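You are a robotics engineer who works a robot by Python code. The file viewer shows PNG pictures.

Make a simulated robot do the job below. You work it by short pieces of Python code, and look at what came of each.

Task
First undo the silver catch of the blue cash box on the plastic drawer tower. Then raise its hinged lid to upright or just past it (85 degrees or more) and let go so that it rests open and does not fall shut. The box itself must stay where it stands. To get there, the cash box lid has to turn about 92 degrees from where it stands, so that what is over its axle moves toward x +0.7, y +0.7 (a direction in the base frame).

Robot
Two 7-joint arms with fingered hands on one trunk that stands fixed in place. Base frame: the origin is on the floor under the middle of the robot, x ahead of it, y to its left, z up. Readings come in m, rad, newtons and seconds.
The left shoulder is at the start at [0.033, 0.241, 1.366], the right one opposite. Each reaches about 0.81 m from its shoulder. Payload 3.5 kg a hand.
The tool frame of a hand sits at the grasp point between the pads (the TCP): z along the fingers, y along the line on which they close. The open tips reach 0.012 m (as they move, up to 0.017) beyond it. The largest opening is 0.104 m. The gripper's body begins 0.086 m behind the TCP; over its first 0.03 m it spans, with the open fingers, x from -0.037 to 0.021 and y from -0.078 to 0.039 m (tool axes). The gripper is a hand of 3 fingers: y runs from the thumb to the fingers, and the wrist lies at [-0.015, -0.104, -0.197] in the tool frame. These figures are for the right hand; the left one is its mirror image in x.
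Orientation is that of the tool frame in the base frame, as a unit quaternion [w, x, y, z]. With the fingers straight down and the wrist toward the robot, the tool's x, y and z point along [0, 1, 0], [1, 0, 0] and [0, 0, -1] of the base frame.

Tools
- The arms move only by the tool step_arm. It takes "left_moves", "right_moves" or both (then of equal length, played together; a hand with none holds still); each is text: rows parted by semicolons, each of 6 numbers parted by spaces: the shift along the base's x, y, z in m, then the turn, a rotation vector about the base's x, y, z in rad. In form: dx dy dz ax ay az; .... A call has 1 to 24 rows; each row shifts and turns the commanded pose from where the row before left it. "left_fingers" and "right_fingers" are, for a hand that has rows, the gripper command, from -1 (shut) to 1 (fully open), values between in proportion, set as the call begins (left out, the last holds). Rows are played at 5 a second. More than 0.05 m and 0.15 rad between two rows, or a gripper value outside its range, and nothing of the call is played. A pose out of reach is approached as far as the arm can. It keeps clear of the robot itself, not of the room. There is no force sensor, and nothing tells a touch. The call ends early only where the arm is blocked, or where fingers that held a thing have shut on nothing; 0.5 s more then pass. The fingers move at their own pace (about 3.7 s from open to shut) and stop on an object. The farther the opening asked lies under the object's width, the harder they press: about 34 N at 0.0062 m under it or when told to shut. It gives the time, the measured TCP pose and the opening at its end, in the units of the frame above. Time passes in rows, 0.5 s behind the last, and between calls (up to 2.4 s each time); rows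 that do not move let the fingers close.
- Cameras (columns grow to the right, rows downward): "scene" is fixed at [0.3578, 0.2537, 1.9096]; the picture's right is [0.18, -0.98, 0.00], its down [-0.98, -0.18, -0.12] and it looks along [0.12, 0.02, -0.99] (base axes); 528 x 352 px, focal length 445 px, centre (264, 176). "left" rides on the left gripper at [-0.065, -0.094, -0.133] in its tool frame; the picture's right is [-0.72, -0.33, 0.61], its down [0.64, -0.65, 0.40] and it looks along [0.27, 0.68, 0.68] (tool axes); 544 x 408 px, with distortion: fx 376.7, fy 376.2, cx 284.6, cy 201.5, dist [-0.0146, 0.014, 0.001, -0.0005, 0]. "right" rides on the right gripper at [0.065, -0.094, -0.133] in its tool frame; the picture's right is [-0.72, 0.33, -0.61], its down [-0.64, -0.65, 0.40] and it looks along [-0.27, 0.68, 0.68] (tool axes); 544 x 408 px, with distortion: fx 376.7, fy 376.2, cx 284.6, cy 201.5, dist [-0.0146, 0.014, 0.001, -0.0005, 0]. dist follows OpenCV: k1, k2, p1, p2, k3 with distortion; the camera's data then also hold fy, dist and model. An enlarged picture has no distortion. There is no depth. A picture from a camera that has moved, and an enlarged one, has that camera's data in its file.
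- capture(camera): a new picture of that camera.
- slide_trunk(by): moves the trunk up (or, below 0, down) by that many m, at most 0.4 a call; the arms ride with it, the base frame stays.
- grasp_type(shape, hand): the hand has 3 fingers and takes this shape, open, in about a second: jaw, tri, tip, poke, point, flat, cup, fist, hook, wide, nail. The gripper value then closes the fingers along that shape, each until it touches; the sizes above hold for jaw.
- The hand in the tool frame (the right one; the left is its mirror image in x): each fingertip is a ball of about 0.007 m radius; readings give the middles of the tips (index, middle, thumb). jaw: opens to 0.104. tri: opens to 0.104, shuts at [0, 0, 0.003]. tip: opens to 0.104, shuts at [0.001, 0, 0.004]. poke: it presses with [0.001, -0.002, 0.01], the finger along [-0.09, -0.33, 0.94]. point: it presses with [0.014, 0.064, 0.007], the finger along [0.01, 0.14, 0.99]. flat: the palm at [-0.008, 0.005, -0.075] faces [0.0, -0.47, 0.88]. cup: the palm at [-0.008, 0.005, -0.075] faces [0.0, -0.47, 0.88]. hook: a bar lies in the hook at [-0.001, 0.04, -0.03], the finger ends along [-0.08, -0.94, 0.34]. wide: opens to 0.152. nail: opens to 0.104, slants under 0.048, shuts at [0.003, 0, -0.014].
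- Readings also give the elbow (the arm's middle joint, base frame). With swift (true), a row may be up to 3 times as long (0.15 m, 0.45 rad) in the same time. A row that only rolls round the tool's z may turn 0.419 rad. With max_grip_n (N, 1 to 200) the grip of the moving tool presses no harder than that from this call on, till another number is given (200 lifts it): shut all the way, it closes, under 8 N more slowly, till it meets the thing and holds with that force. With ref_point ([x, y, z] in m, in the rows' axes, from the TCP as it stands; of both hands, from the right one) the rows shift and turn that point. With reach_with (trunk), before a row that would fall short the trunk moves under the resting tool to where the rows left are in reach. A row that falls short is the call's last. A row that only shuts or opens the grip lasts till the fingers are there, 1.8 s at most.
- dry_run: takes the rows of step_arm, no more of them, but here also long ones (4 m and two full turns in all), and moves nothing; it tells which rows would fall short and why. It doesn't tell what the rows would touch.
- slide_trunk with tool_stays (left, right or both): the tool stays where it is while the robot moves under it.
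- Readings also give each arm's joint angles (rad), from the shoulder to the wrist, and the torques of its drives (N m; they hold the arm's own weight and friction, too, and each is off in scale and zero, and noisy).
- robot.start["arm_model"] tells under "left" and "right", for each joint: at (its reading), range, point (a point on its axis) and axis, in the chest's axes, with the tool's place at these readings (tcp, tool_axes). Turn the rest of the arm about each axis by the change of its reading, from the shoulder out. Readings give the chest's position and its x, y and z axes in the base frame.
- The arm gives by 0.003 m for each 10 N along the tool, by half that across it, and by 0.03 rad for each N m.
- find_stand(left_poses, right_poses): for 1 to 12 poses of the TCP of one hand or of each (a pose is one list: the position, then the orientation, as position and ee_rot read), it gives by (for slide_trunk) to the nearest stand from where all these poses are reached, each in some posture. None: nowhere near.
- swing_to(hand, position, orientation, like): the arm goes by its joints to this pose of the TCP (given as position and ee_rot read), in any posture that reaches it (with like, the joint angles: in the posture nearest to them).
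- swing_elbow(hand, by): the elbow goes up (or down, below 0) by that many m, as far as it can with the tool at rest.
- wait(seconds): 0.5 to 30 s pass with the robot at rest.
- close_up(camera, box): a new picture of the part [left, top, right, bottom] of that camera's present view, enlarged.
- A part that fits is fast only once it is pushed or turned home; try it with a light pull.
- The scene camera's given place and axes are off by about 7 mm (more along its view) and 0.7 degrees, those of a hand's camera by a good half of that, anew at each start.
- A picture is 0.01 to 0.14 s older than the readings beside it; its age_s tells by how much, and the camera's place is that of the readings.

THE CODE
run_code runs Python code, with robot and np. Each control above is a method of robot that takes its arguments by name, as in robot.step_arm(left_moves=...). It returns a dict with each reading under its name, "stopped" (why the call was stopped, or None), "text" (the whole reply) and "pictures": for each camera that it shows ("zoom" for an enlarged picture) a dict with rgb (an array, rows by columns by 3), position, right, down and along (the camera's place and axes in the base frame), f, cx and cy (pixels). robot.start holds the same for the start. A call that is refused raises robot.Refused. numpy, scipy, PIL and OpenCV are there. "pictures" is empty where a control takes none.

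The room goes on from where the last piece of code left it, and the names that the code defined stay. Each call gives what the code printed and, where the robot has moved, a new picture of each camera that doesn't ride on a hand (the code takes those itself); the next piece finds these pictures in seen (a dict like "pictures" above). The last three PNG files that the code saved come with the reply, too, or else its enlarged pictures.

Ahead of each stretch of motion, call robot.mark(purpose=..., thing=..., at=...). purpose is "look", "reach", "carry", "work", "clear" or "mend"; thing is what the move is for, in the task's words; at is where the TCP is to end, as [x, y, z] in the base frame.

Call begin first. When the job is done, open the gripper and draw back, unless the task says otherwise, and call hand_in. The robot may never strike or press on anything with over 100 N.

Request:
begin()

```text
The code runs in /workdir/runs/start0.
t: 0.0
left_position: [0.3839, 0.4179, 1.2766]
left_ee_rot: [-0.001, 0.708, 0.707, 0.0]
left_gripper_width: 0.1035
left_shape: jaw
left_fingertips: [[-0.0055, 0.0583, 0.0037], [0.0113, 0.0595, 0.0039], [0.0003, -0.0592, 0.0022]]
left_joint angles: [0.127, 1.419, 0.414, 2.135, 1.384, -1.518, 0.497]
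left_joint torques: [5.77, 11.2, 5.95, 0.06, -0.22, 0.65, 0.01]
left_elbow: [0.0611, 0.5397, 1.3343]
right_position: [0.4587, 0.0393, 1.2453]
right_ee_rot: [0.001, 0.707, 0.707, 0.0]
right_gripper_width: 0.1035
right_shape: jaw
right_fingertips: [[0.0054, 0.0584, 0.0029], [-0.011, 0.0593, 0.0034], [-0.0001, -0.0586, 0.0014]]
right_joint angles: [1.909, 0.138, -1.644, 1.716, -1.925, 1.504, -1.539]
right_joint torques: [14.48, 0.95, 5.25, -2.37, -0.62, 0.1, -0.02]
right_elbow: [0.3218, -0.2539, 1.455]
trunk travel left (down, up): [-0.461, 0.293]
chest position: [0.0137, -0.0009, 1.3674]
chest axes: [[0.9994, 0.0002, -0.0349], [-0.0002, 1.0, 0.0], [0.0349, 0.0, 0.9994]]
at 0 s; pictures: scene
```

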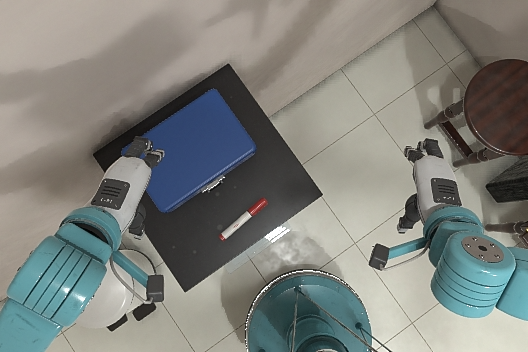

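```python
from PIL import Image
print(robot.start.keys())
print(robot.start['text'])
print(robot.start['arm_model'])
s=robot.start['pictures']['scene']
print({k:v for k,v in s.items() if k!='rgb'})
r=robot.close_up(camera='scene',box=[110,70,290,230])
z=r['pictures']['zoom'];print({k:v for k,v in z.items() if k!='rgb'}, z['rgb'].shape)
Image.fromarray(z['rgb']).save('z1.png')
z1=z
L0=robot.capture(camera='left')['pictures']['left']
R0=robot.capture(camera='right')['pictures']['right']
Image.fromarray(L0['rgb']).save('l.png')
Image.fromarray(R0['rgb']).save('r.png')
print({k:v for k,v in L0.items() if k!='rgb'})
print({k:v for k,v in R0.items() if k!='rgb'})
```

```text
dict_keys(['stopped', 'text', 't', 'left_position', 'left_ee_rot', 'left_gripper_width', 'left_shape', 'left_fingertips', 'left_joint angles', 'left_joint torques', 'left_elbow', 'right_position', 'right_ee_rot', 'right_gripper_width', 'right_shape', 'right_fingertips', 'right_joint angles', 'right_joint torques', 'right_elbow', 'trunk travel left (down, up)', 'chest position', 'chest axes', 'pictures', 'arm_model'])
t: 0.0
left_position: [0.3839, 0.4179, 1.2766]
left_ee_rot: [-0.001, 0.708, 0.707, 0.0]
left_gripper_width: 0.1035
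left_shape: jaw
left_fingertips: [[-0.0055, 0.0583, 0.0037], [0.0113, 0.0595, 0.0039], [0.0003, -0.0592, 0.0022]]
left_joint angles: [0.127, 1.419, 0.414, 2.135, 1.384, -1.518, 0.497]
left_joint torques: [5.77, 11.2, 5.95, 0.06, -0.22, 0.65, 0.01]
left_elbow: [0.0611, 0.5397, 1.3343]
right_position: [0.4587, 0.0393, 1.2453]
right_ee_rot: [0.001, 0.707, 0.707, 0.0]
right_gripper_width: 0.1035
right_shape: jaw
right_fingertips: [[0.0054, 0.0584, 0.0029], [-0.011, 0.0593, 0.0034], [-0.0001, -0.0586, 0.0014]]
right_joint angles: [1.909, 0.138, -1.644, 1.716, -1.925, 1.504, -1.539]
right_joint torques: [14.48, 0.95, 5.25, -2.37, -0.62, 0.1, -0.02]
right_elbow: [0.3218, -0.2539, 1.455]
trunk travel left (down, up): [-0.461, 0.293]
chest position: [0.0137, -0.0009, 1.3674]
chest axes: [[0.9994, 0.0002, -0.0349], [-0.0002, 1.0, 0.0], [0.0349, 0.0, 0.9994]]
{'left': {'at': [0.12758, 1.4186, 0.41399, 2.13401, 1.38405, -1.51913, 0.49724], 'range': [[-1.15192, 2.96706], [-0.40143, 2.56563], [-2.56563, 2.56563], [0.03491, 2.51327], [-2.86234, 2.86234], [-2.00713, 2.00713], [-3.00197, 3.00197]], 'point': [[0.02, 0.1735, 0.0], [0.02, 0.2405, 0.0], [0.0217, 0.33, -0.0136], [0.0504, 0.5404, -0.0307], [0.1278, 0.5229, 0.0191], [0.2631, 0.4328, 0.1161], [0.2977, 0.4328, 0.0734]], 'axis': [[0.0, -1.0, 0.0], [0.9919, 0.0, 0.1272], [-0.0193, -0.9884, 0.1504], [0.5141, -0.1388, -0.8464], [-0.7148, 0.4762, -0.5122], [-0.3704, -0.879, -0.3002], [-0.6293, -0.0003, 0.7772]], 'slides': [False, False, False, False, False, False, False], 'tcp': [0.3743, 0.4177, -0.0774], 'tool_axes': [[-0.0003, 1.0, 0.0001], [0.9994, 0.0003, 0.0349], [0.0349, 0.0001, -0.9994]]}, 'right': {'at': [1.90887, 0.13788, -1.64497, 1.71566, -1.92492, 1.50395, -1.53938], 'range': [[-1.15192, 2.96706], [-0.40143, 2.56563], [-2.56563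, 2.56563], [0.03491, 2.51327], [-2.86234, 2.86234], [-2.00713, 2.00713], [-3.00197, 3.00197]], 'point': [[0.02, -0.1735, 0.0], [0.02, -0.2405, 0.0], [0.1045, -0.253, 0.0297], [0.3062, -0.2536, 0.0984], [0.335, -0.1646, 0.1012], [0.3383, 0.0242, 0.0877], [0.3729, 0.0242, 0.0449]], 'axis': [[0.0, -1.0, 0.0], [0.3316, 0.0, -0.9434], [0.9344, -0.1375, 0.3285], [-0.3211, 0.0734, 0.9442], [0.0175, 0.9973, -0.0716], [-0.7768, -0.0315, -0.6289], [0.6293, 0.0002, -0.7772]], 'slides': [False, False, False, False, False, False, False], 'tcp': [0.4496, 0.0394, -0.1058], 'tool_axes': [[-0.0002, 1.0, 0.0001], [0.9994, 0.0002, 0.0348], [0.0348, 0.0001, -0.9994]]}}
{'position': array([0.3578, 0.2537, 1.9096]), 'right': array([ 0.1836, -0.983 ,  0.    ]), 'down': array([-0.9759, -0.1823, -0.1199]), 'along': array([ 0.1179,  0.022 , -0.9928]), 'f': 444.8, 'cx': 264.0, 'cy': 176.0, 'age_s': 0.048}
{'position': array([0.3578, 0.2537, 1.9096]), 'right': array([ 0.1836, -0.983 ,  0.    ]), 'down': array([-0.9759, -0.1823, -0.1199]), 'along': array([ 0.1179,  0.022 , -0.9928]), 'f': 978.6, 'cx': 404.8, 'cy': 233.2, 'age_s': 0.048} (352, 528, 3)
{'position': array([0.2878, 0.3532, 1.4097]), 'right': array([-0.3278, -0.719 , -0.6129]), 'down': array([-0.6535,  0.641 , -0.4025]), 'along': array([ 0.6823,  0.2686, -0.68  ]), 'f': 376.7, 'cx': 284.6, 'cy': 201.5, 'fy': 376.2, 'dist': array([-0.0146,  0.014 ,  0.001 , -0.0005,  0.    ]), 'model': 'radial', 'age_s': 0.023}
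{'position': array([0.3638, 0.1043, 1.3791]), 'right': array([ 0.3267, -0.7188,  0.6137]), 'down': array([-0.6528, -0.6411, -0.4035]), 'along': array([ 0.6835, -0.2689, -0.6786]), 'f': 376.7, 'cx': 284.6, 'cy': 201.5, 'fy': 376.2, 'dist': array([-0.0146,  0.014 ,  0.001 , -0.0005,  0.    ]), 'model': 'radial', 'age_s': 0.047}
at 0 s; pictures: z1.png, l.png, r.png
```

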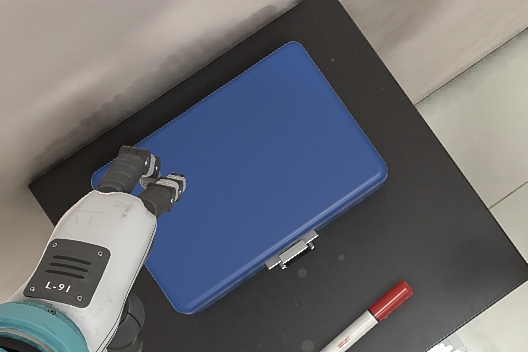

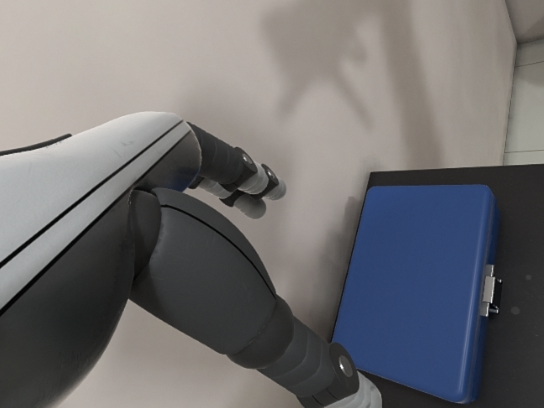

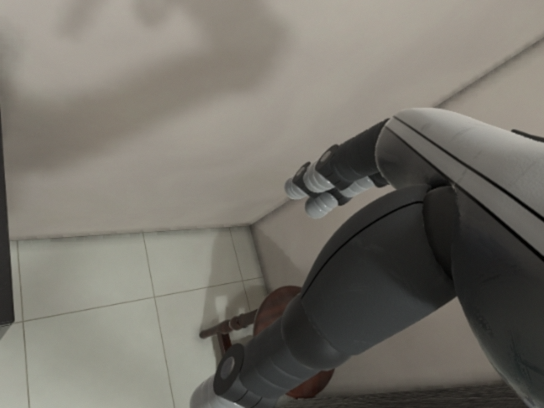

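```python
r=robot.close_up(camera='scene',box=[190,168,238,200])
z2=r['pictures']['zoom'];print({k:v for k,v in z2.items() if k!='rgb'}, z2['rgb'].shape)
Image.fromarray(z2['rgb']).resize((1056,704),Image.LANCZOS).save('z1.png')
r=robot.close_up(camera='left',box=[444,255,536,324])
z3=r['pictures']['zoom'];print({k:v for k,v in z3.items() if k!='rgb'}, z3['rgb'].shape)
Image.fromarray(z3['rgb']).resize((1088,816),Image.LANCZOS).save('z2.png')
r=robot.close_up(camera='left',box=[224,168,544,408])
z4=r['pictures']['zoom'];print({k:v for k,v in z4.items() if k!='rgb'}, z4['rgb'].shape)
Image.fromarray(z4['rgb']).resize((1088,816),Image.LANCZOS).save('z3.png')
```

```text
{'position': array([0.3578, 0.2537, 1.9096]), 'right': array([ 0.1836, -0.983 ,  0.    ]), 'down': array([-0.9759, -0.1823, -0.1199]), 'along': array([ 0.1179,  0.022 , -0.9928]), 'f': 4893.2, 'cx': 814.0, 'cy': 88.0, 'age_s': 0.048} (352, 528, 3)
{'position': array([0.2878, 0.3532, 1.4097]), 'right': array([-0.3278, -0.719 , -0.6129]), 'down': array([-0.6535,  0.641 , -0.4025]), 'along': array([ 0.6823,  0.2686, -0.68  ]), 'f': 2210.1, 'cx': -937.9, 'cy': -313.4, 'age_s': 0.023} (410, 544, 3)
{'position': array([0.2878, 0.3532, 1.4097]), 'right': array([-0.3278, -0.719 , -0.6129]), 'down': array([-0.6535,  0.641 , -0.4025]), 'along': array([ 0.6823,  0.2686, -0.68  ]), 'f': 637.7, 'cx': 102.5, 'cy': 58.0, 'age_s': 0.023} (410, 544, 3)
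at 0 s; pictures: z1.png, z2.png, z3.png
```

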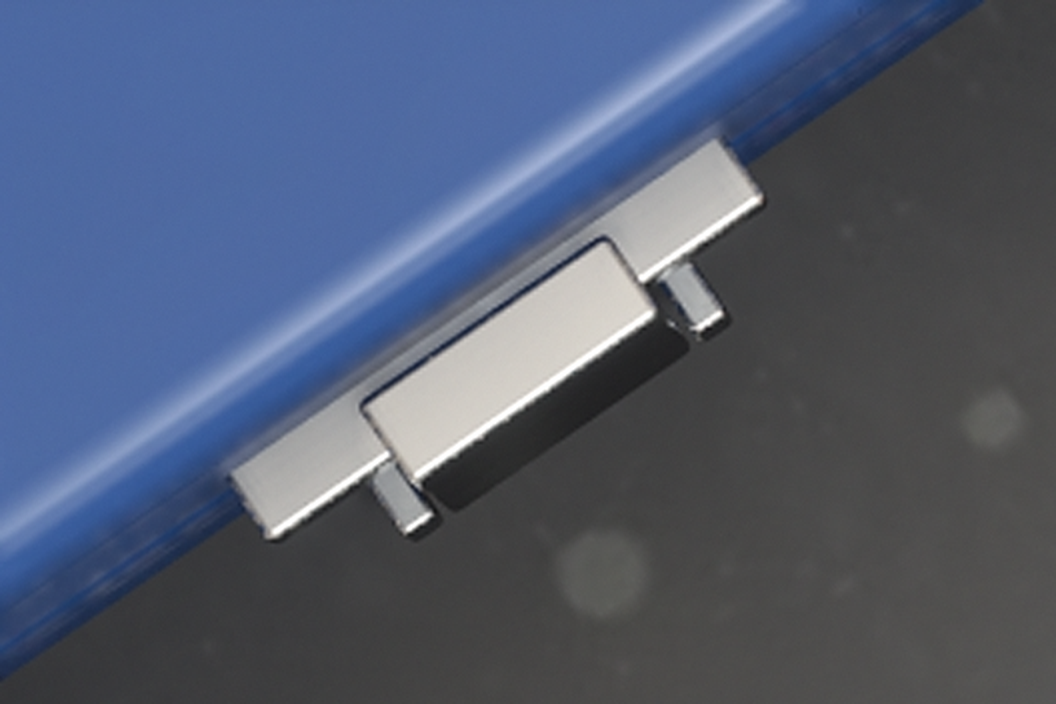

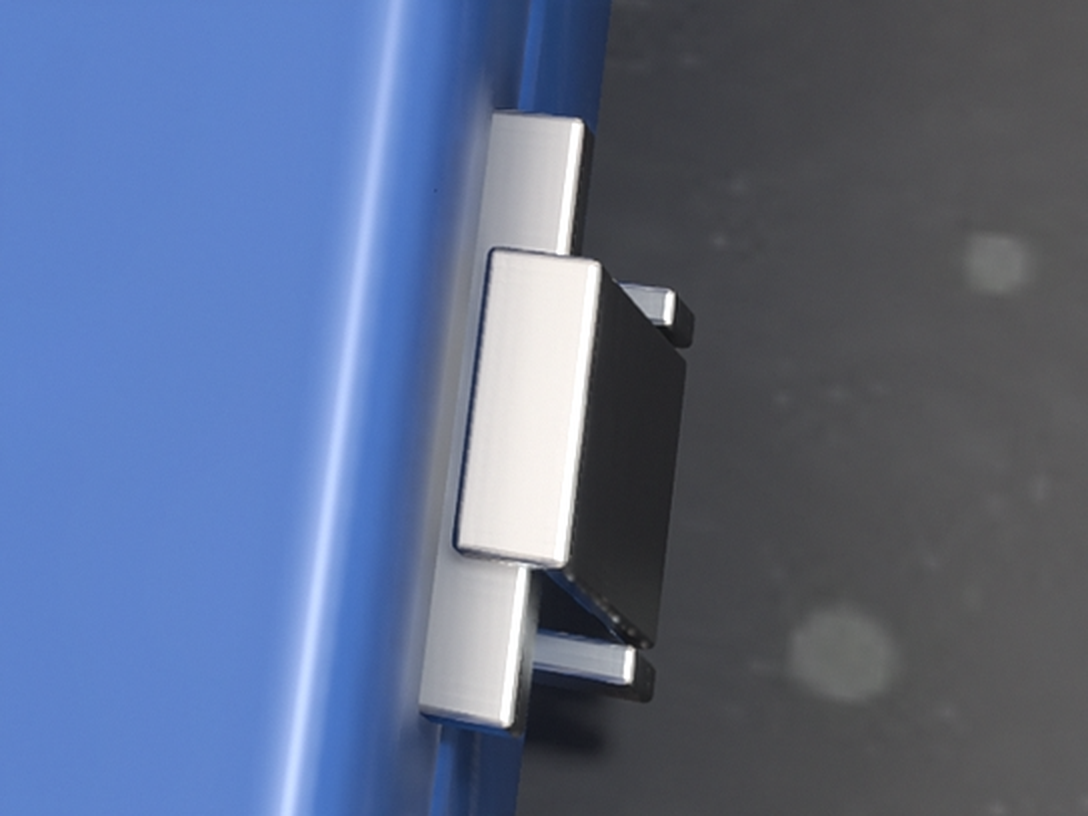

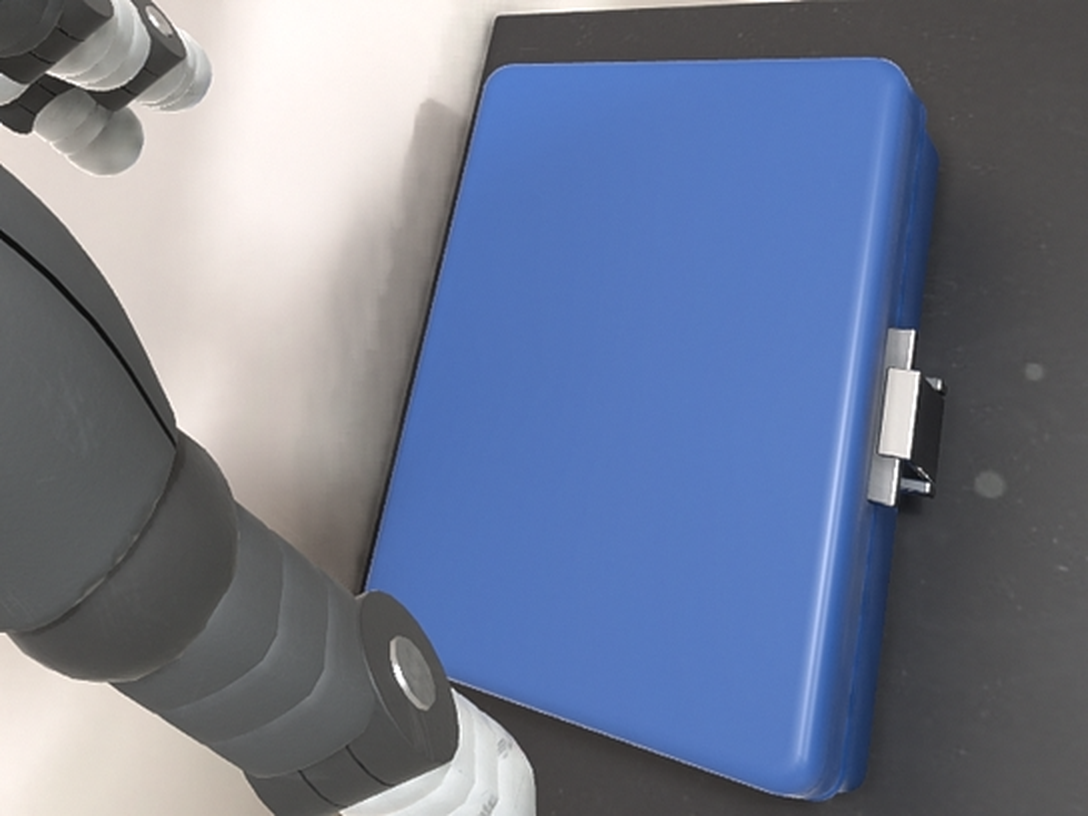

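```python
import cv2
def ray(P,u,v):
    if 'dist' in P and P.get('dist') is not None:
        K=np.array([[P['f'],0,P['cx']],[0,P.get('fy',P['f']),P['cy']],[0,0,1]])
        x,y=cv2.undistortPoints(np.array([[[u,v]]],float),K,np.array(P['dist']))[0,0]
    else:
        x=(u-P['cx'])/P['f'];y=(v-P['cy'])/P['f']
    d=P['right']*x+P['down']*y+P['along']
    return np.array(P['position']),d/np.linalg.norm(d)
def tri(*rs):
    A=np.zeros((3,3));b=np.zeros(3)
    for o,d in rs:
        M=np.eye(3)-np.outer(d,d);A+=M;b+=M@o
    p=np.linalg.solve(A,b)
    return p,[np.linalg.norm(np.cross(p-o,d)) for o,d in rs]
def onz(r,z):
    o,d=r;return o+d*(z-o[2])/d[2]
def proj(P,p):
    q=np.array(p)-P['position']
    return np.array([P['cx']+P['f']*(q@P['right'])/(q@P['along']),P['cy']+P['f']*(q@P['down'])/(q@P['along'])])
np.set_printoptions(precision=4,suppress=True)
pts={'hookRL':((362,405),(455,550)),'hookRR':((607,237),(492,250)),'hookFR':((657,313),(600,260)),'hookFL':((415,482),(567,568)),
'kRL':((230,476),(420,713)),'kFL':((270,539),(513,727)),'kFR':((764,200),(585,119)),'kRR':((720,138),(495,112)),
'bLL':((405,535),(632,685)),'bLR':((432,518),(635,648)),'bRR':((725,315),(673,290)),
'flapBL':((453,512),(652,648)),'flapBR':((690,347),(686,358))}
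for k,(a,b) in pts.items():
    print(k,*tri(ray(z2,a[0]/2,a[1]/2),ray(z3,b[0]/2,b[1]*410/816)))
print('table corner',*tri(ray(s,229,64),ray(z4,497/2,15*410/816)))
print('lid RR',*tri(ray(z1,296,42),ray(z4,492/2,70*410/816)))
print('spot',*tri(ray(z2,603/2,573/2),ray(z3,843/2,655*410/816)))
print('spot2',*tri(ray(z2,992/2,418/2),ray(z3,997/2,263*410/816)))
```

```text
hookRL [0.4222 0.3834 0.9735] [np.float64(0.006942590603200057), np.float64(0.00694259060320008)]
hookRR [0.4423 0.3637 0.9728] [np.float64(0.00688438185758179), np.float64(0.0068843818575817775)]
hookFR [0.4354 0.3572 0.9763] [np.float64(0.006921862349306442), np.float64(0.006921862349306279)]
hookFL [0.4155 0.3767 0.9759] [np.float64(0.006896183975910109), np.float64(0.00689618397590999)]
kRL [0.4138 0.3951 0.9687] [np.float64(0.006945216006899344), np.float64(0.006945216006899462)]
kFL [0.4079 0.3894 0.9727] [np.float64(0.007146536576088233), np.float64(0.007146536576088216)]
kFR [0.4485 0.3499 0.97  ] [np.float64(0.007008617197856003), np.float64(0.007008617197855992)]
kRR [0.454  0.3554 0.9683] [np.float64(0.006968098297788981), np.float64(0.0069680982977890224)]
bLL [0.4117 0.3801 0.9507] [np.float64(0.007012845098799514), np.float64(0.007012845098799578)]
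bLR [0.4137 0.3777 0.9523] [np.float64(0.0069649217859006135), np.float64(0.0069649217859005476)]
bRR [0.4387 0.3539 0.9492] [np.float64(0.006865287753857273), np.float64(0.006865287753857234)]
flapBL [0.4151 0.3768 0.9444] [np.float64(0.006986754209654972), np.float64(0.0069867542096548425)]
flapBR [0.4354 0.3573 0.942 ] [np.float64(0.007089749819949397), np.float64(0.007089749819949488)]
table corner [0.7251 0.3978 0.8904] [np.float64(0.009739872114018852), np.float64(0.00973987211401896)]
lid RR [0.6352 0.4071 0.9711] [np.float64(0.008177759882268095), np.float64(0.008177759882268012)]
spot [0.4131 0.3645 0.9183] [np.float64(0.006891319246227791), np.float64(0.006891319246227815)]
spot2 [0.4356 0.3292 0.9159] [np.float64(0.006853976392730899), np.float64(0.006853976392730896)]
at 0 s; pictures: none, as the robot has not moved
```

```python
from scipy.spatial.transform import Rotation as Rot
def Rq(q): return Rot.from_quat([q[1],q[2],q[3],q[0]])
def tips(rd,h='left'):
    return np.array(rd[h+'_position'])+Rq(rd[h+'_ee_rot']).apply(np.array(rd[h+'_fingertips']))
def show(P,name,pts=(),rad=0.007,sc=2,dots=()):
    im=cv2.resize(P['rgb'],None,fx=sc,fy=sc,interpolation=cv2.INTER_LANCZOS4)
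    for p in pts:
        uv=proj(P,p)*sc; d=(p-P['position'])@P['along']
        cv2.circle(im,(int(uv[0]),int(uv[1])),int(rad*P['f']/d*sc),(255,0,0),1)
        cv2.circle(im,(int(uv[0]),int(uv[1])),2,(255,0,0),-1)
    for p in dots:
        uv=proj(P,p)*sc
        cv2.circle(im,(int(uv[0]),int(uv[1])),3,(0,255,0),-1)
    Image.fromarray(im).save(name)
st=robot.start
zl=robot.close_up(camera='scene',box=[108,125,192,181])['pictures']['zoom']; show(zl,'z1.png',tips(st))
zr=robot.close_up(camera='scene',box=[380,125,464,181])['pictures']['zoom']; show(zr,'z2.png',tips(st,'right'))
zh=robot.close_up(camera='left',box=[200,145,320,235])['pictures']['zoom']; show(zh,'z3.png',tips(st))
```

```text
at 0 s; pictures: z1.png, z2.png, z3.png
```

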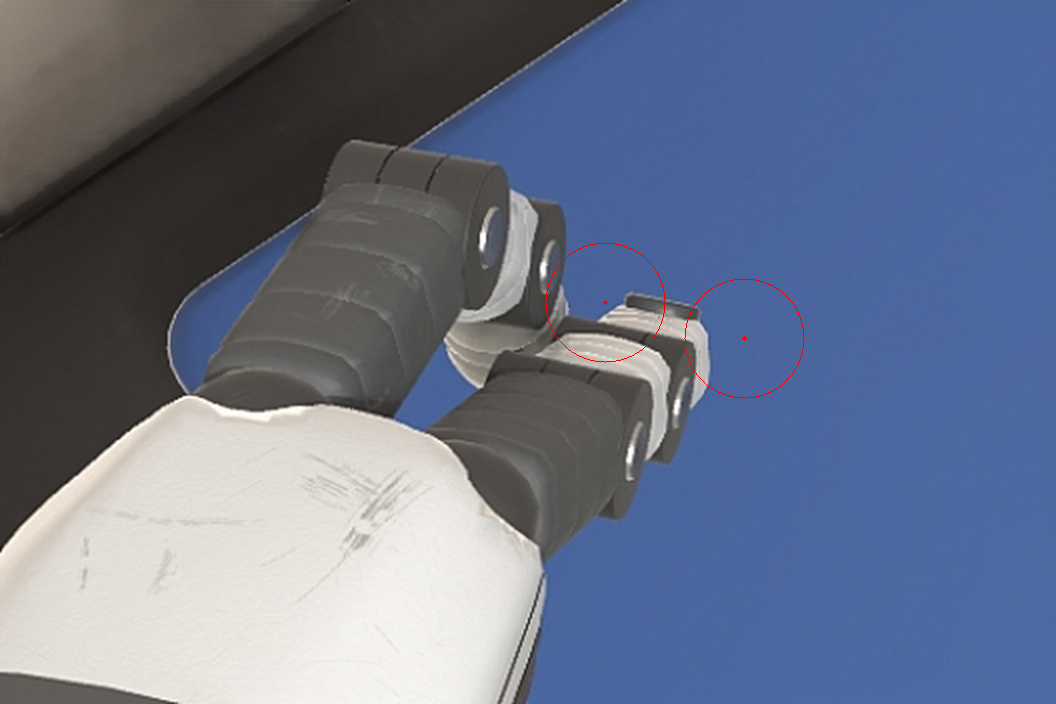

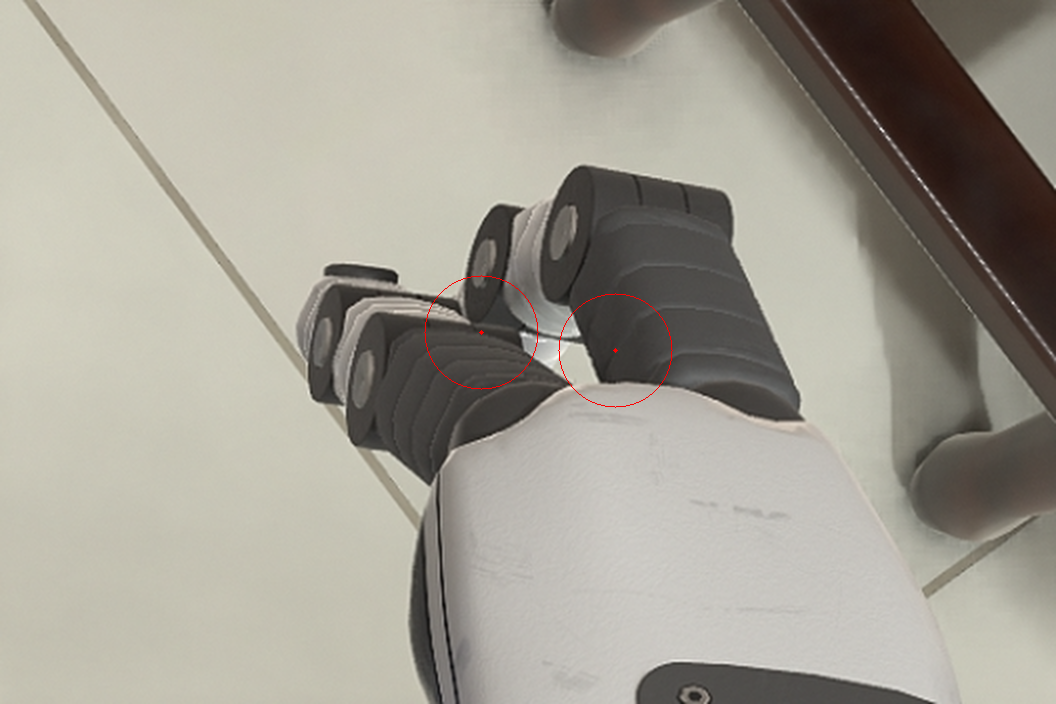

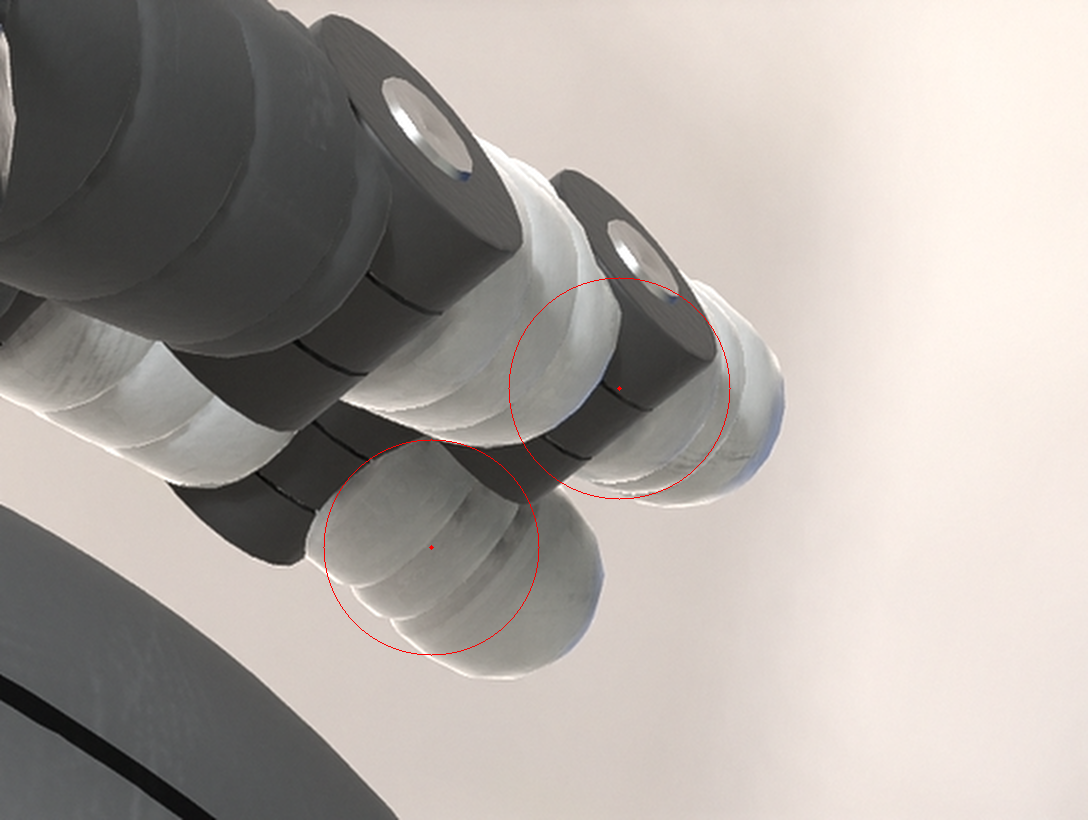

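```python
from scipy.optimize import least_squares
def corr(P,e):
    Rm=np.array([P['right'],P['down'],P['along']]).T
    R2=Rm@Rot.from_rotvec(e[3:]).as_matrix()
    Q=dict(P);Q['position']=P['position']+Rm@e[:3];Q['right'],Q['down'],Q['along']=R2.T
    return Q
obs=[] # cam,P,name or xyz,uv,sigma(px)
for k,(a,b) in pts.items():
    obs+= [('s',z2,k,np.array(a)/2,2),('l',z3,k,np.array([b[0]/2,b[1]*410/816]),2)]
obs+=[('s',s,'tabRR',np.array([229.5,64.5]),0.7),('l',z4,'tabRR',np.array([497/2,15*410/816]),1)]
obs+=[('s',z2,'spot',np.array([603,573])/2,2),('l',z3,'spot',np.array([843/2,655*410/816]),2)]
obs+=[('s',z2,'spot2',np.array([992,418])/2,2),('l',z3,'spot2',np.array([997/2,263*410/816]),2)]
tl=tips(st);tr=tips(st,'right')
obs+=[('l',zh,tl[0],np.array([673,398])/2,5),('l',zh,tl[1],np.array([497,572])/2,5),
('s',zl,tl[0],np.array([505,335])/2,5),('s',zl,tl[1],np.array([650,365])/2,5),('s',zr,tr[0],np.array([355,335])/2,6)]
def BA(obs,levels=()):
    names=sorted({o[2] for o in obs if isinstance(o[2],str)})
    X0=[tri(*[ray(o[1],*o[3]) for o in obs if isinstance(o[2],str) and o[2]==n])[0] for n in names]
    x0=np.r_[np.zeros(12),np.ravel(X0)]
    sg=np.array([.005,.005,.008,.008,.008,.008,.003,.003,.004,.005,.005,.005])
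    def f(x):
        X=dict(zip(names,x[12:].reshape(-1,3)))
        r=list(x[:12]/sg)
        for c,P,n,uv,si in obs:
            Q=corr(P,x[:6] if c=='s' else x[6:12])
            r+=list((proj(Q,X[n] if isinstance(n,str) else n)-uv)/si)
        for g in levels:
            m=np.mean([X[n][2] for n in g]); r+=[(X[n][2]-m)/0.0005 for n in g]
        return np.array(r)
    so=least_squares(f,x0,x_scale=0.01)
    C=np.linalg.inv(so.jac.T@so.jac)
    sd=np.sqrt(np.diag(C))
    return so.x[:6],so.x[6:12],dict(zip(names,so.x[12:].reshape(-1,3))),dict(zip(names,sd[12:].reshape(-1,3))),so
lev=[['hookRL','hookRR','hookFR','hookFL'],['kRL','kFL','kFR','kRR'],['tabRR','spot','spot2']]
es,el,X,SD,so=BA(obs,lev)
print(es,el,so.cost)
for k in X:print(k,X[k],SD[k])
S=corr(s,es);zt=X['spot'][2]
for n,uv in dict(tRL=(93,155),tRR=(229.5,64.5),tFR=(323,195),tFL=(184,292),m1=(220,238),m2=(267,202)).items(): print(n,onz(ray(S,*uv),zt))
for uv in [(270,118),(437,5)]: print('wall foot',onz(ray(S,*uv),0))
zz=robot.close_up(camera='scene',box=[60,40,420,352])['pictures']['zoom'];show(zz,'z1.png',sc=2)
```

```text
[ 0.0078 -0.0019 -0.0081 -0.0003  0.0068  0.0069] [-0.0029 -0.0008  0.0005  0.0012 -0.0037  0.0001] 217.64239816434306
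bLL [0.4212 0.3782 0.9179] [0.002  0.0016 0.0066]
bLR [0.4233 0.3756 0.9197] [0.002  0.0015 0.0065]
bRR [0.4493 0.3503 0.9181] [0.0021 0.0014 0.0059]
flapBL [0.4248 0.3747 0.911 ] [0.002  0.0016 0.0067]
flapBR [0.446  0.3539 0.9095] [0.0021 0.0015 0.0062]
hookFL [0.4248 0.3745 0.9468] [0.0018 0.0014 0.0051]
hookFR [0.4458 0.3539 0.9469] [0.0019 0.0013 0.0051]
hookRL [0.4314 0.3812 0.9468] [0.0018 0.0014 0.0051]
hookRR [0.4523 0.3605 0.9468] [0.0019 0.0014 0.0051]
kFL [0.417  0.388  0.9425] [0.0018 0.0015 0.0052]
kFR [0.4591 0.346  0.9424] [0.002  0.0013 0.0052]
kRL [0.4225 0.3935 0.9424] [0.0018 0.0015 0.0052]
kRR [0.4645 0.3516 0.9424] [0.002  0.0014 0.0052]
spot [0.4234 0.362  0.8783] [0.0021 0.0016 0.0068]
spot2 [0.4468 0.3242 0.8782] [0.0022 0.0015 0.0068]
tabRR [0.7381 0.3925 0.8783] [0.0048 0.0022 0.0068]
tRL [0.4624 0.6685 0.8783]
tRR [0.738  0.3925 0.8783]
tFR [0.4649 0.1181 0.8783]
tFL [0.1901 0.3947 0.8783]
m1 [0.3243 0.3369 0.8783]
m2 [0.4255 0.2444 0.8783]
wall foot [0.8481 0.2949 0.    ]
wall foot [ 1.5032 -0.3633  0.    ]
at 0 s; pictures: z1.png
```

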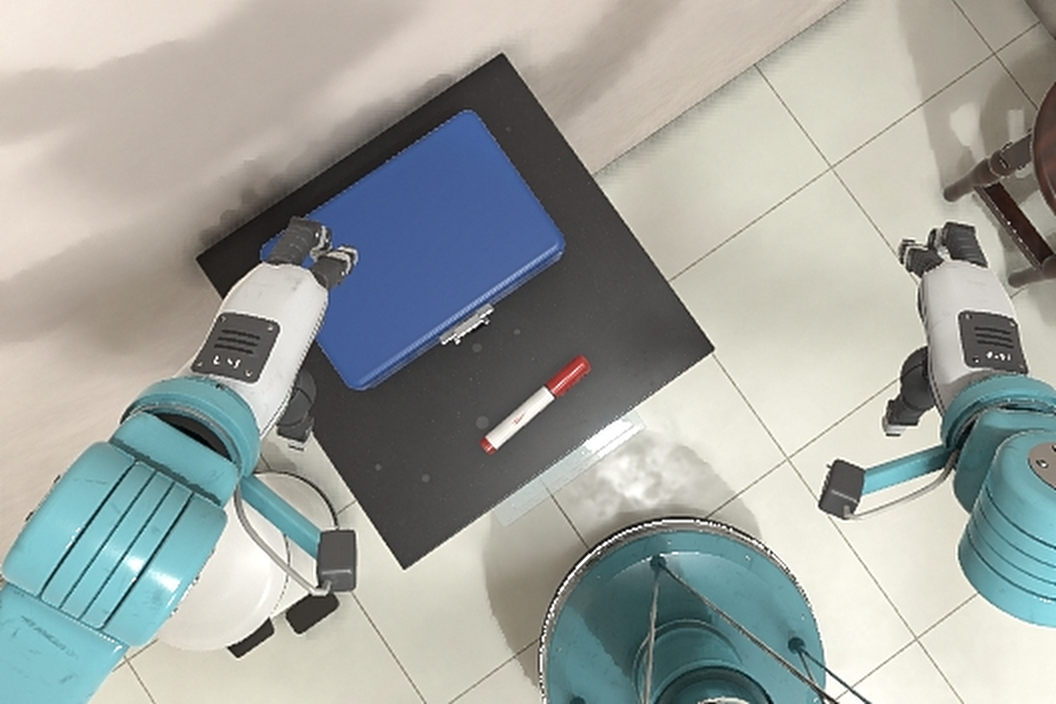

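```python
bv=np.array([1,1,0])/2**.5; tv=np.array([1,-1,0])/2**.5; zv=np.array([0,0,1.])
def Rtool(phi):
    p=np.radians(phi); z=np.sin(p)*bv-np.cos(p)*zv; y=tv; x=np.cross(y,z)
    return Rot.from_matrix(np.array([x,y,z]).T)
def rows(p0,R0,poses):
    out=[]
    for p,R in poses:
        out.append(' '.join('%.5f'%v for v in np.r_[p-p0,(R*R0.inv()).as_rotvec()]));p0,R0=p,R
    return '; '.join(out)
def line(p0,R0,p1,R1,n,ease=True):
    rv=(R1*R0.inv()).as_rotvec();o=[]
    for i in range(1,n+1):
        u=i/n
        if ease:u=0.5*u+0.5*(3*u*u-2*u**3)
        o.append((p0+(p1-p0)*u,Rot.from_rotvec(rv*u)*R0))
    return o
def btz(p): return np.array([p@bv,p@tv,p[2]])
for k in X: print(k,btz(X[k]))
Z1=corr(z1,es)
for uv in [(200,98),(250,66),(340,100),(160,283),(340,200)]: print(uv,btz(onz(ray(Z1,*uv),0.953)))
cp=np.array(st['left_position']);cR=Rq(st['left_ee_rot'])
C=(X['hookFL']+X['hookFR'])/2
R1=Rtool(35);p1=C-0.06*R1.apply([0,0,1])
ps=[(p1,R1),(C,R1),(C-0.033*bv-0.028*zv,Rtool(55)),(C+0.006*bv,Rtool(55)),(C+0.06*bv+0.13*zv,Rtool(50)),(C+0.2*bv+0.18*zv,Rtool(35))]
print(robot.dry_run(left_moves=rows(cp,cR,ps))['text'])
```

```text
bLL [0.5653 0.0304 0.9179]
bLR [0.5649 0.0337 0.9197]
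bRR [0.5654 0.07   0.9181]
flapBL [0.5654 0.0354 0.911 ]
flapBR [0.5657 0.0651 0.9095]
hookFL [0.5652 0.0356 0.9468]
hookFR [0.5654 0.065  0.9469]
hookRL [0.5747 0.0355 0.9468]
hookRR [0.5747 0.0649 0.9468]
kFL [0.5692 0.0205 0.9425]
kFR [0.5693 0.08   0.9424]
kRL [0.577  0.0204 0.9424]
kRR [0.5771 0.0798 0.9424]
spot [0.5553 0.0435 0.8783]
spot2 [0.5452 0.0867 0.8782]
tabRR [0.7994 0.2444 0.8783]
(200, 98) [0.7515 0.0607 0.953 ]
(250, 66) [0.7504 0.1206 0.953 ]
(340, 100) [0.6693 0.1755 0.953 ]
(160, 283) [ 0.6181 -0.0745  0.953 ]
(340, 200) [0.5851 0.1178 0.953 ]
every row is in reach
left fingertips at the last pose, as now bent (base frame): [[0.616, 0.462, 1.121], [0.627, 0.472, 1.13], [0.536, 0.548, 1.125]]
at 0 s; pictures: scene
```

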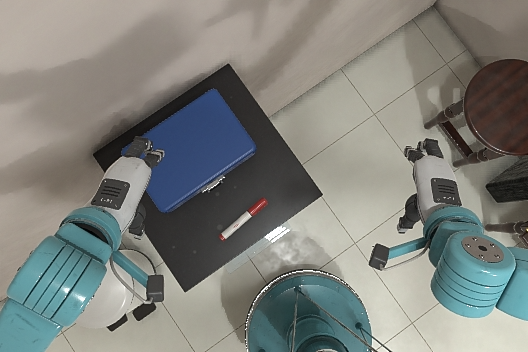

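```python
def gv(w): return float(2*w/0.104-1)
def rep(r):
    print('stopped',r['stopped'],'t',r['t'])
    for k in ['left_position','left_ee_rot','left_gripper_width','left_fingertips','left_joint angles','left_joint torques','left_elbow','chest position']: print(k,r[k])
    print('tcp btz',btz(np.array(r['left_position'])),'tips btz',[btz(p) for p in tips(r)])
def go(poses,**kw):
    global cp,cR,last
    r=robot.step_arm(left_moves=rows(cp,cR,poses),**kw)
    cp,cR=poses[-1];last=r;rep(r);print('cmd btz',btz(cp));return r
robot.mark(purpose='reach',thing='silver catch of the cash box',at=[float(v) for v in C])
r=robot.grasp_type(shape='tip',hand='left');print(r['left_fingertips'])
r1=go(line(cp,cR,p1,R1,12),left_fingers=gv(0.05))
L1=robot.capture(camera='left')['pictures']['left']
show(corr(L1,el),'z1.png',tips(r1),dots=list(X.values()))
u,v=proj(corr(L1,el),C-0.012*zv)
zA=robot.close_up(camera='left',box=[int(u-80),int(v-60),int(u+80),int(v+60)])['pictures']['zoom']
show(corr(zA,el),'z2.png',dots=list(X.values()))
```

```text
[[-0.0005, 0.0579, 0.003], [0.0096, -0.0027, -0.0431], [0.0003, -0.0592, 0.0022]]
stopped None t 3.8
left_position [0.4103, 0.3393, 0.9963]
left_ee_rot [-0.115, 0.881, 0.364, 0.28]
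left_gripper_width 0.0487
left_fingertips [[0.0001, 0.0322, 0.0036], [0.0089, -0.0028, -0.0466], [0.0004, -0.0328, 0.0033]]
left_joint angles [-0.164, 0.967, -0.241, 2.166, 0.337, -0.827, -0.19]
left_joint torques [5.13, 7.37, 4.7, 3.65, -0.21, 0.73, -0.05]
left_elbow [0.0267, 0.4847, 1.1862]
chest position [0.0136, -0.0009, 1.3674]
tcp btz [0.53   0.0502 0.9963] tips btz [array([0.5321, 0.0824, 0.9935]), array([0.5104, 0.0473, 1.0395]), array([0.5323, 0.0174, 0.9938])]
cmd btz [0.5309 0.0503 0.996 ]
at 4 s; pictures: scene, z1.png, z2.png
```

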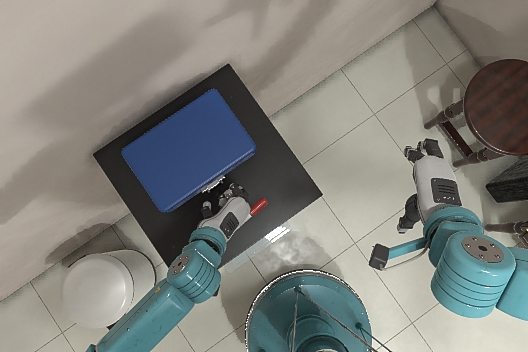

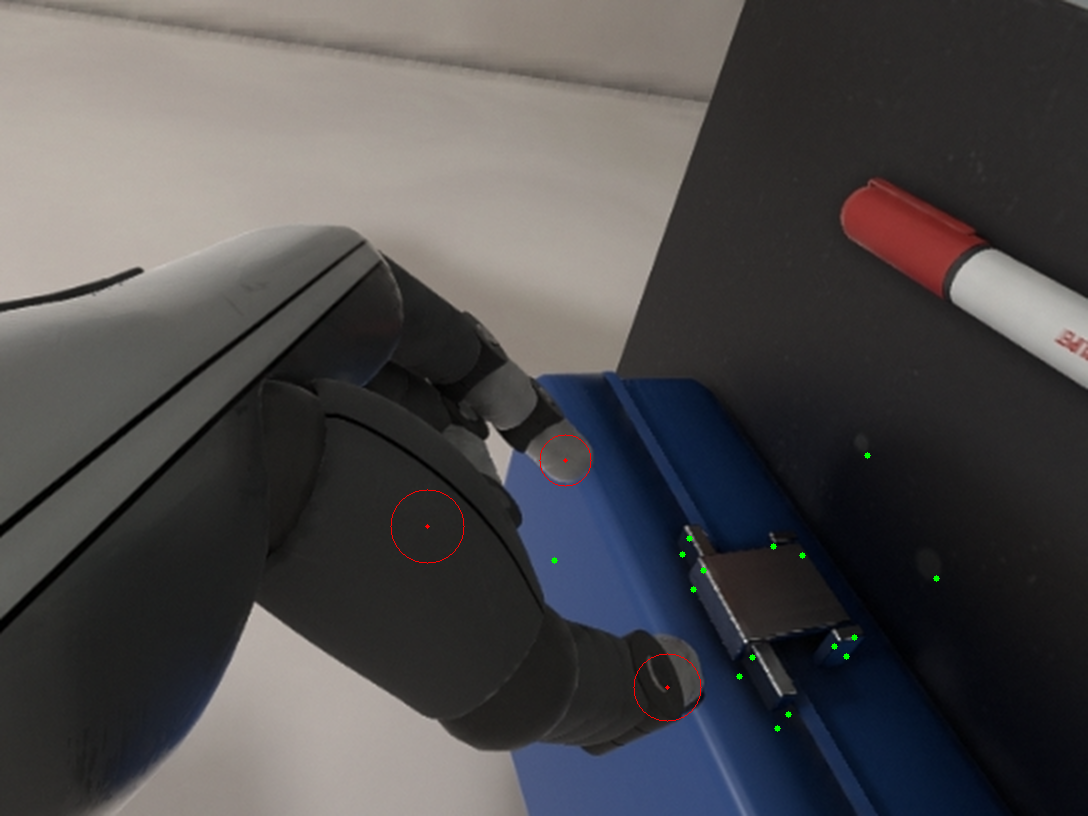

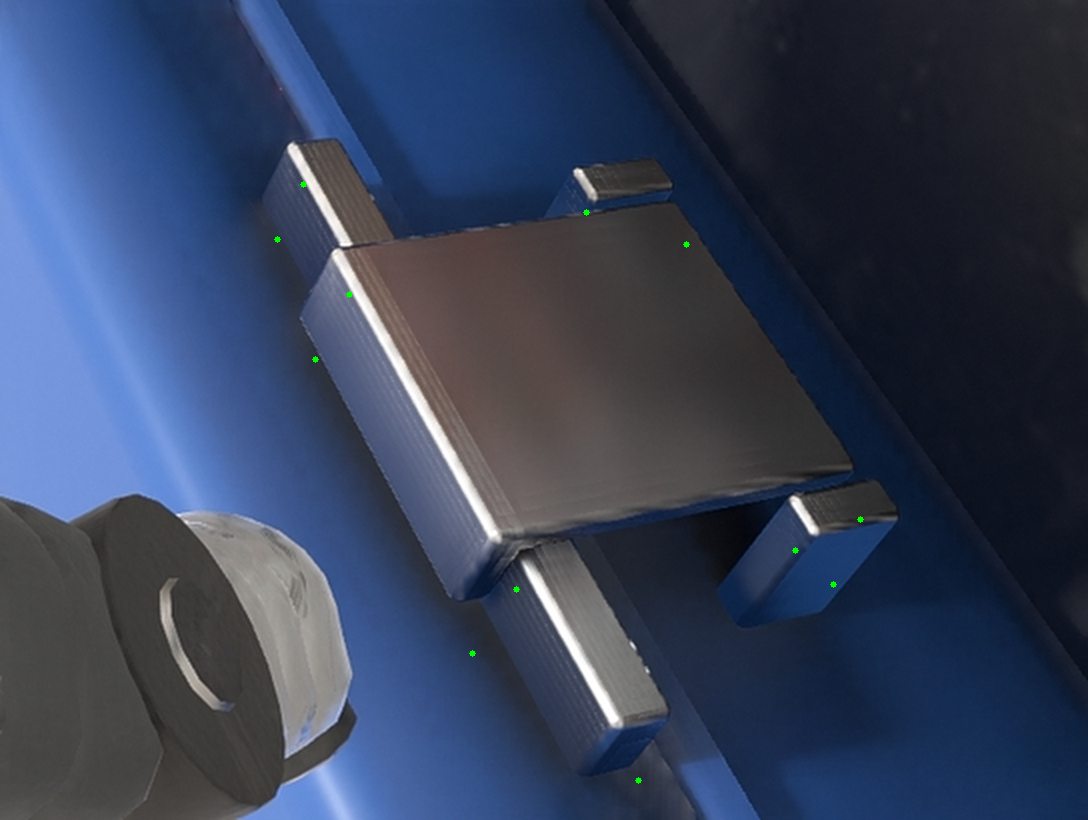

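```python
new=dict(hookFR=(336,247),hookRR=(301,319),hookFL=(497,541),hookRL=(452,599),kFR=(291,143),kFL=(616,727),kRL=(582,775),kRR=(262,200),flapBR=(675,203),flapBL=(853,467),bRR=(575,168),bLR=(792,497),bLL=(814,534))
obs2=obs+[('l',zA,k,np.array(v)/2,1.5) for k,v in new.items()]
obs2+=[('l',L1,'spot',np.array([928,563])/2,1.5),('l',L1,'spot2',np.array([862,441])/2,1.5),('l',L1,tips(r1)[0],np.array([565,457])/2,1.0)]
es,el,X,SD,so=BA(obs2)
print(es,el,so.cost)
for k in X:print(k,btz(X[k]),SD[k])
for c,P,n,uv,si in obs2:
    e=proj(corr(P,es if c=='s' else el),X[n] if isinstance(n,str) else n)-uv
    if np.abs(e).max()>1.5*si:print(c,P['f'],n,e)
zB=robot.close_up(camera='left',box=[230,160,390,280])['pictures']['zoom']
show(corr(zB,el),'z1.png',tips(r1)[:1])
zC=robot.close_up(camera='left',box=[350,295,442,364])['pictures']['zoom']
show(corr(zC,el),'z2.png',dots=list(X.values()))
zD=robot.close_up(camera='scene',box=[180,165,264,221])['pictures']['zoom']
show(corr(zD,es),'z3.png',tips(r1),dots=list(X.values()))
```

```text
[ 0.0029 -0.005  -0.009  -0.0055  0.0148  0.0053] [-0.0034  0.0004 -0.0034  0.0056  0.0002 -0.0044] 225.38423662714646
bLL [0.5615 0.0315 0.9187] [0.0016 0.0005 0.0011]
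bLR [0.5615 0.035  0.9185] [0.0016 0.0005 0.0011]
bRR [0.5617 0.0714 0.9183] [0.0016 0.0005 0.001 ]
flapBL [0.5618 0.0368 0.9102] [0.0016 0.0005 0.0012]
flapBR [0.562  0.0664 0.9096] [0.0016 0.0005 0.0011]
hookFL [0.5616 0.0365 0.948 ] [0.0015 0.0005 0.001 ]
hookFR [0.5618 0.0662 0.9476] [0.0015 0.0004 0.0009]
hookRL [0.5709 0.0367 0.948 ] [0.0015 0.0005 0.001 ]
hookRR [0.5712 0.0659 0.9477] [0.0015 0.0004 0.0009]
kFL [0.5655 0.0215 0.9438] [0.0015 0.0005 0.001 ]
kFR [0.5656 0.0812 0.9432] [0.0015 0.0004 0.0009]
kRL [0.5734 0.0216 0.9431] [0.0015 0.0005 0.001 ]
kRR [0.5735 0.0809 0.9435] [0.0015 0.0004 0.0009]
spot [0.5511 0.0448 0.8799] [0.0017 0.0006 0.0019]
spot2 [0.5411 0.0882 0.8791] [0.0017 0.0006 0.0018]
tabRR [0.793  0.2442 0.8842] [0.0042 0.0014 0.0052]
s 2796.1 [0.4422 0.4123 1.2728] [71.5775 12.739 ]
s 2796.1 [0.4434 0.4291 1.2726] [-70.4045 -19.9576]
at 4 s; pictures: z1.png, z2.png, z3.png
```

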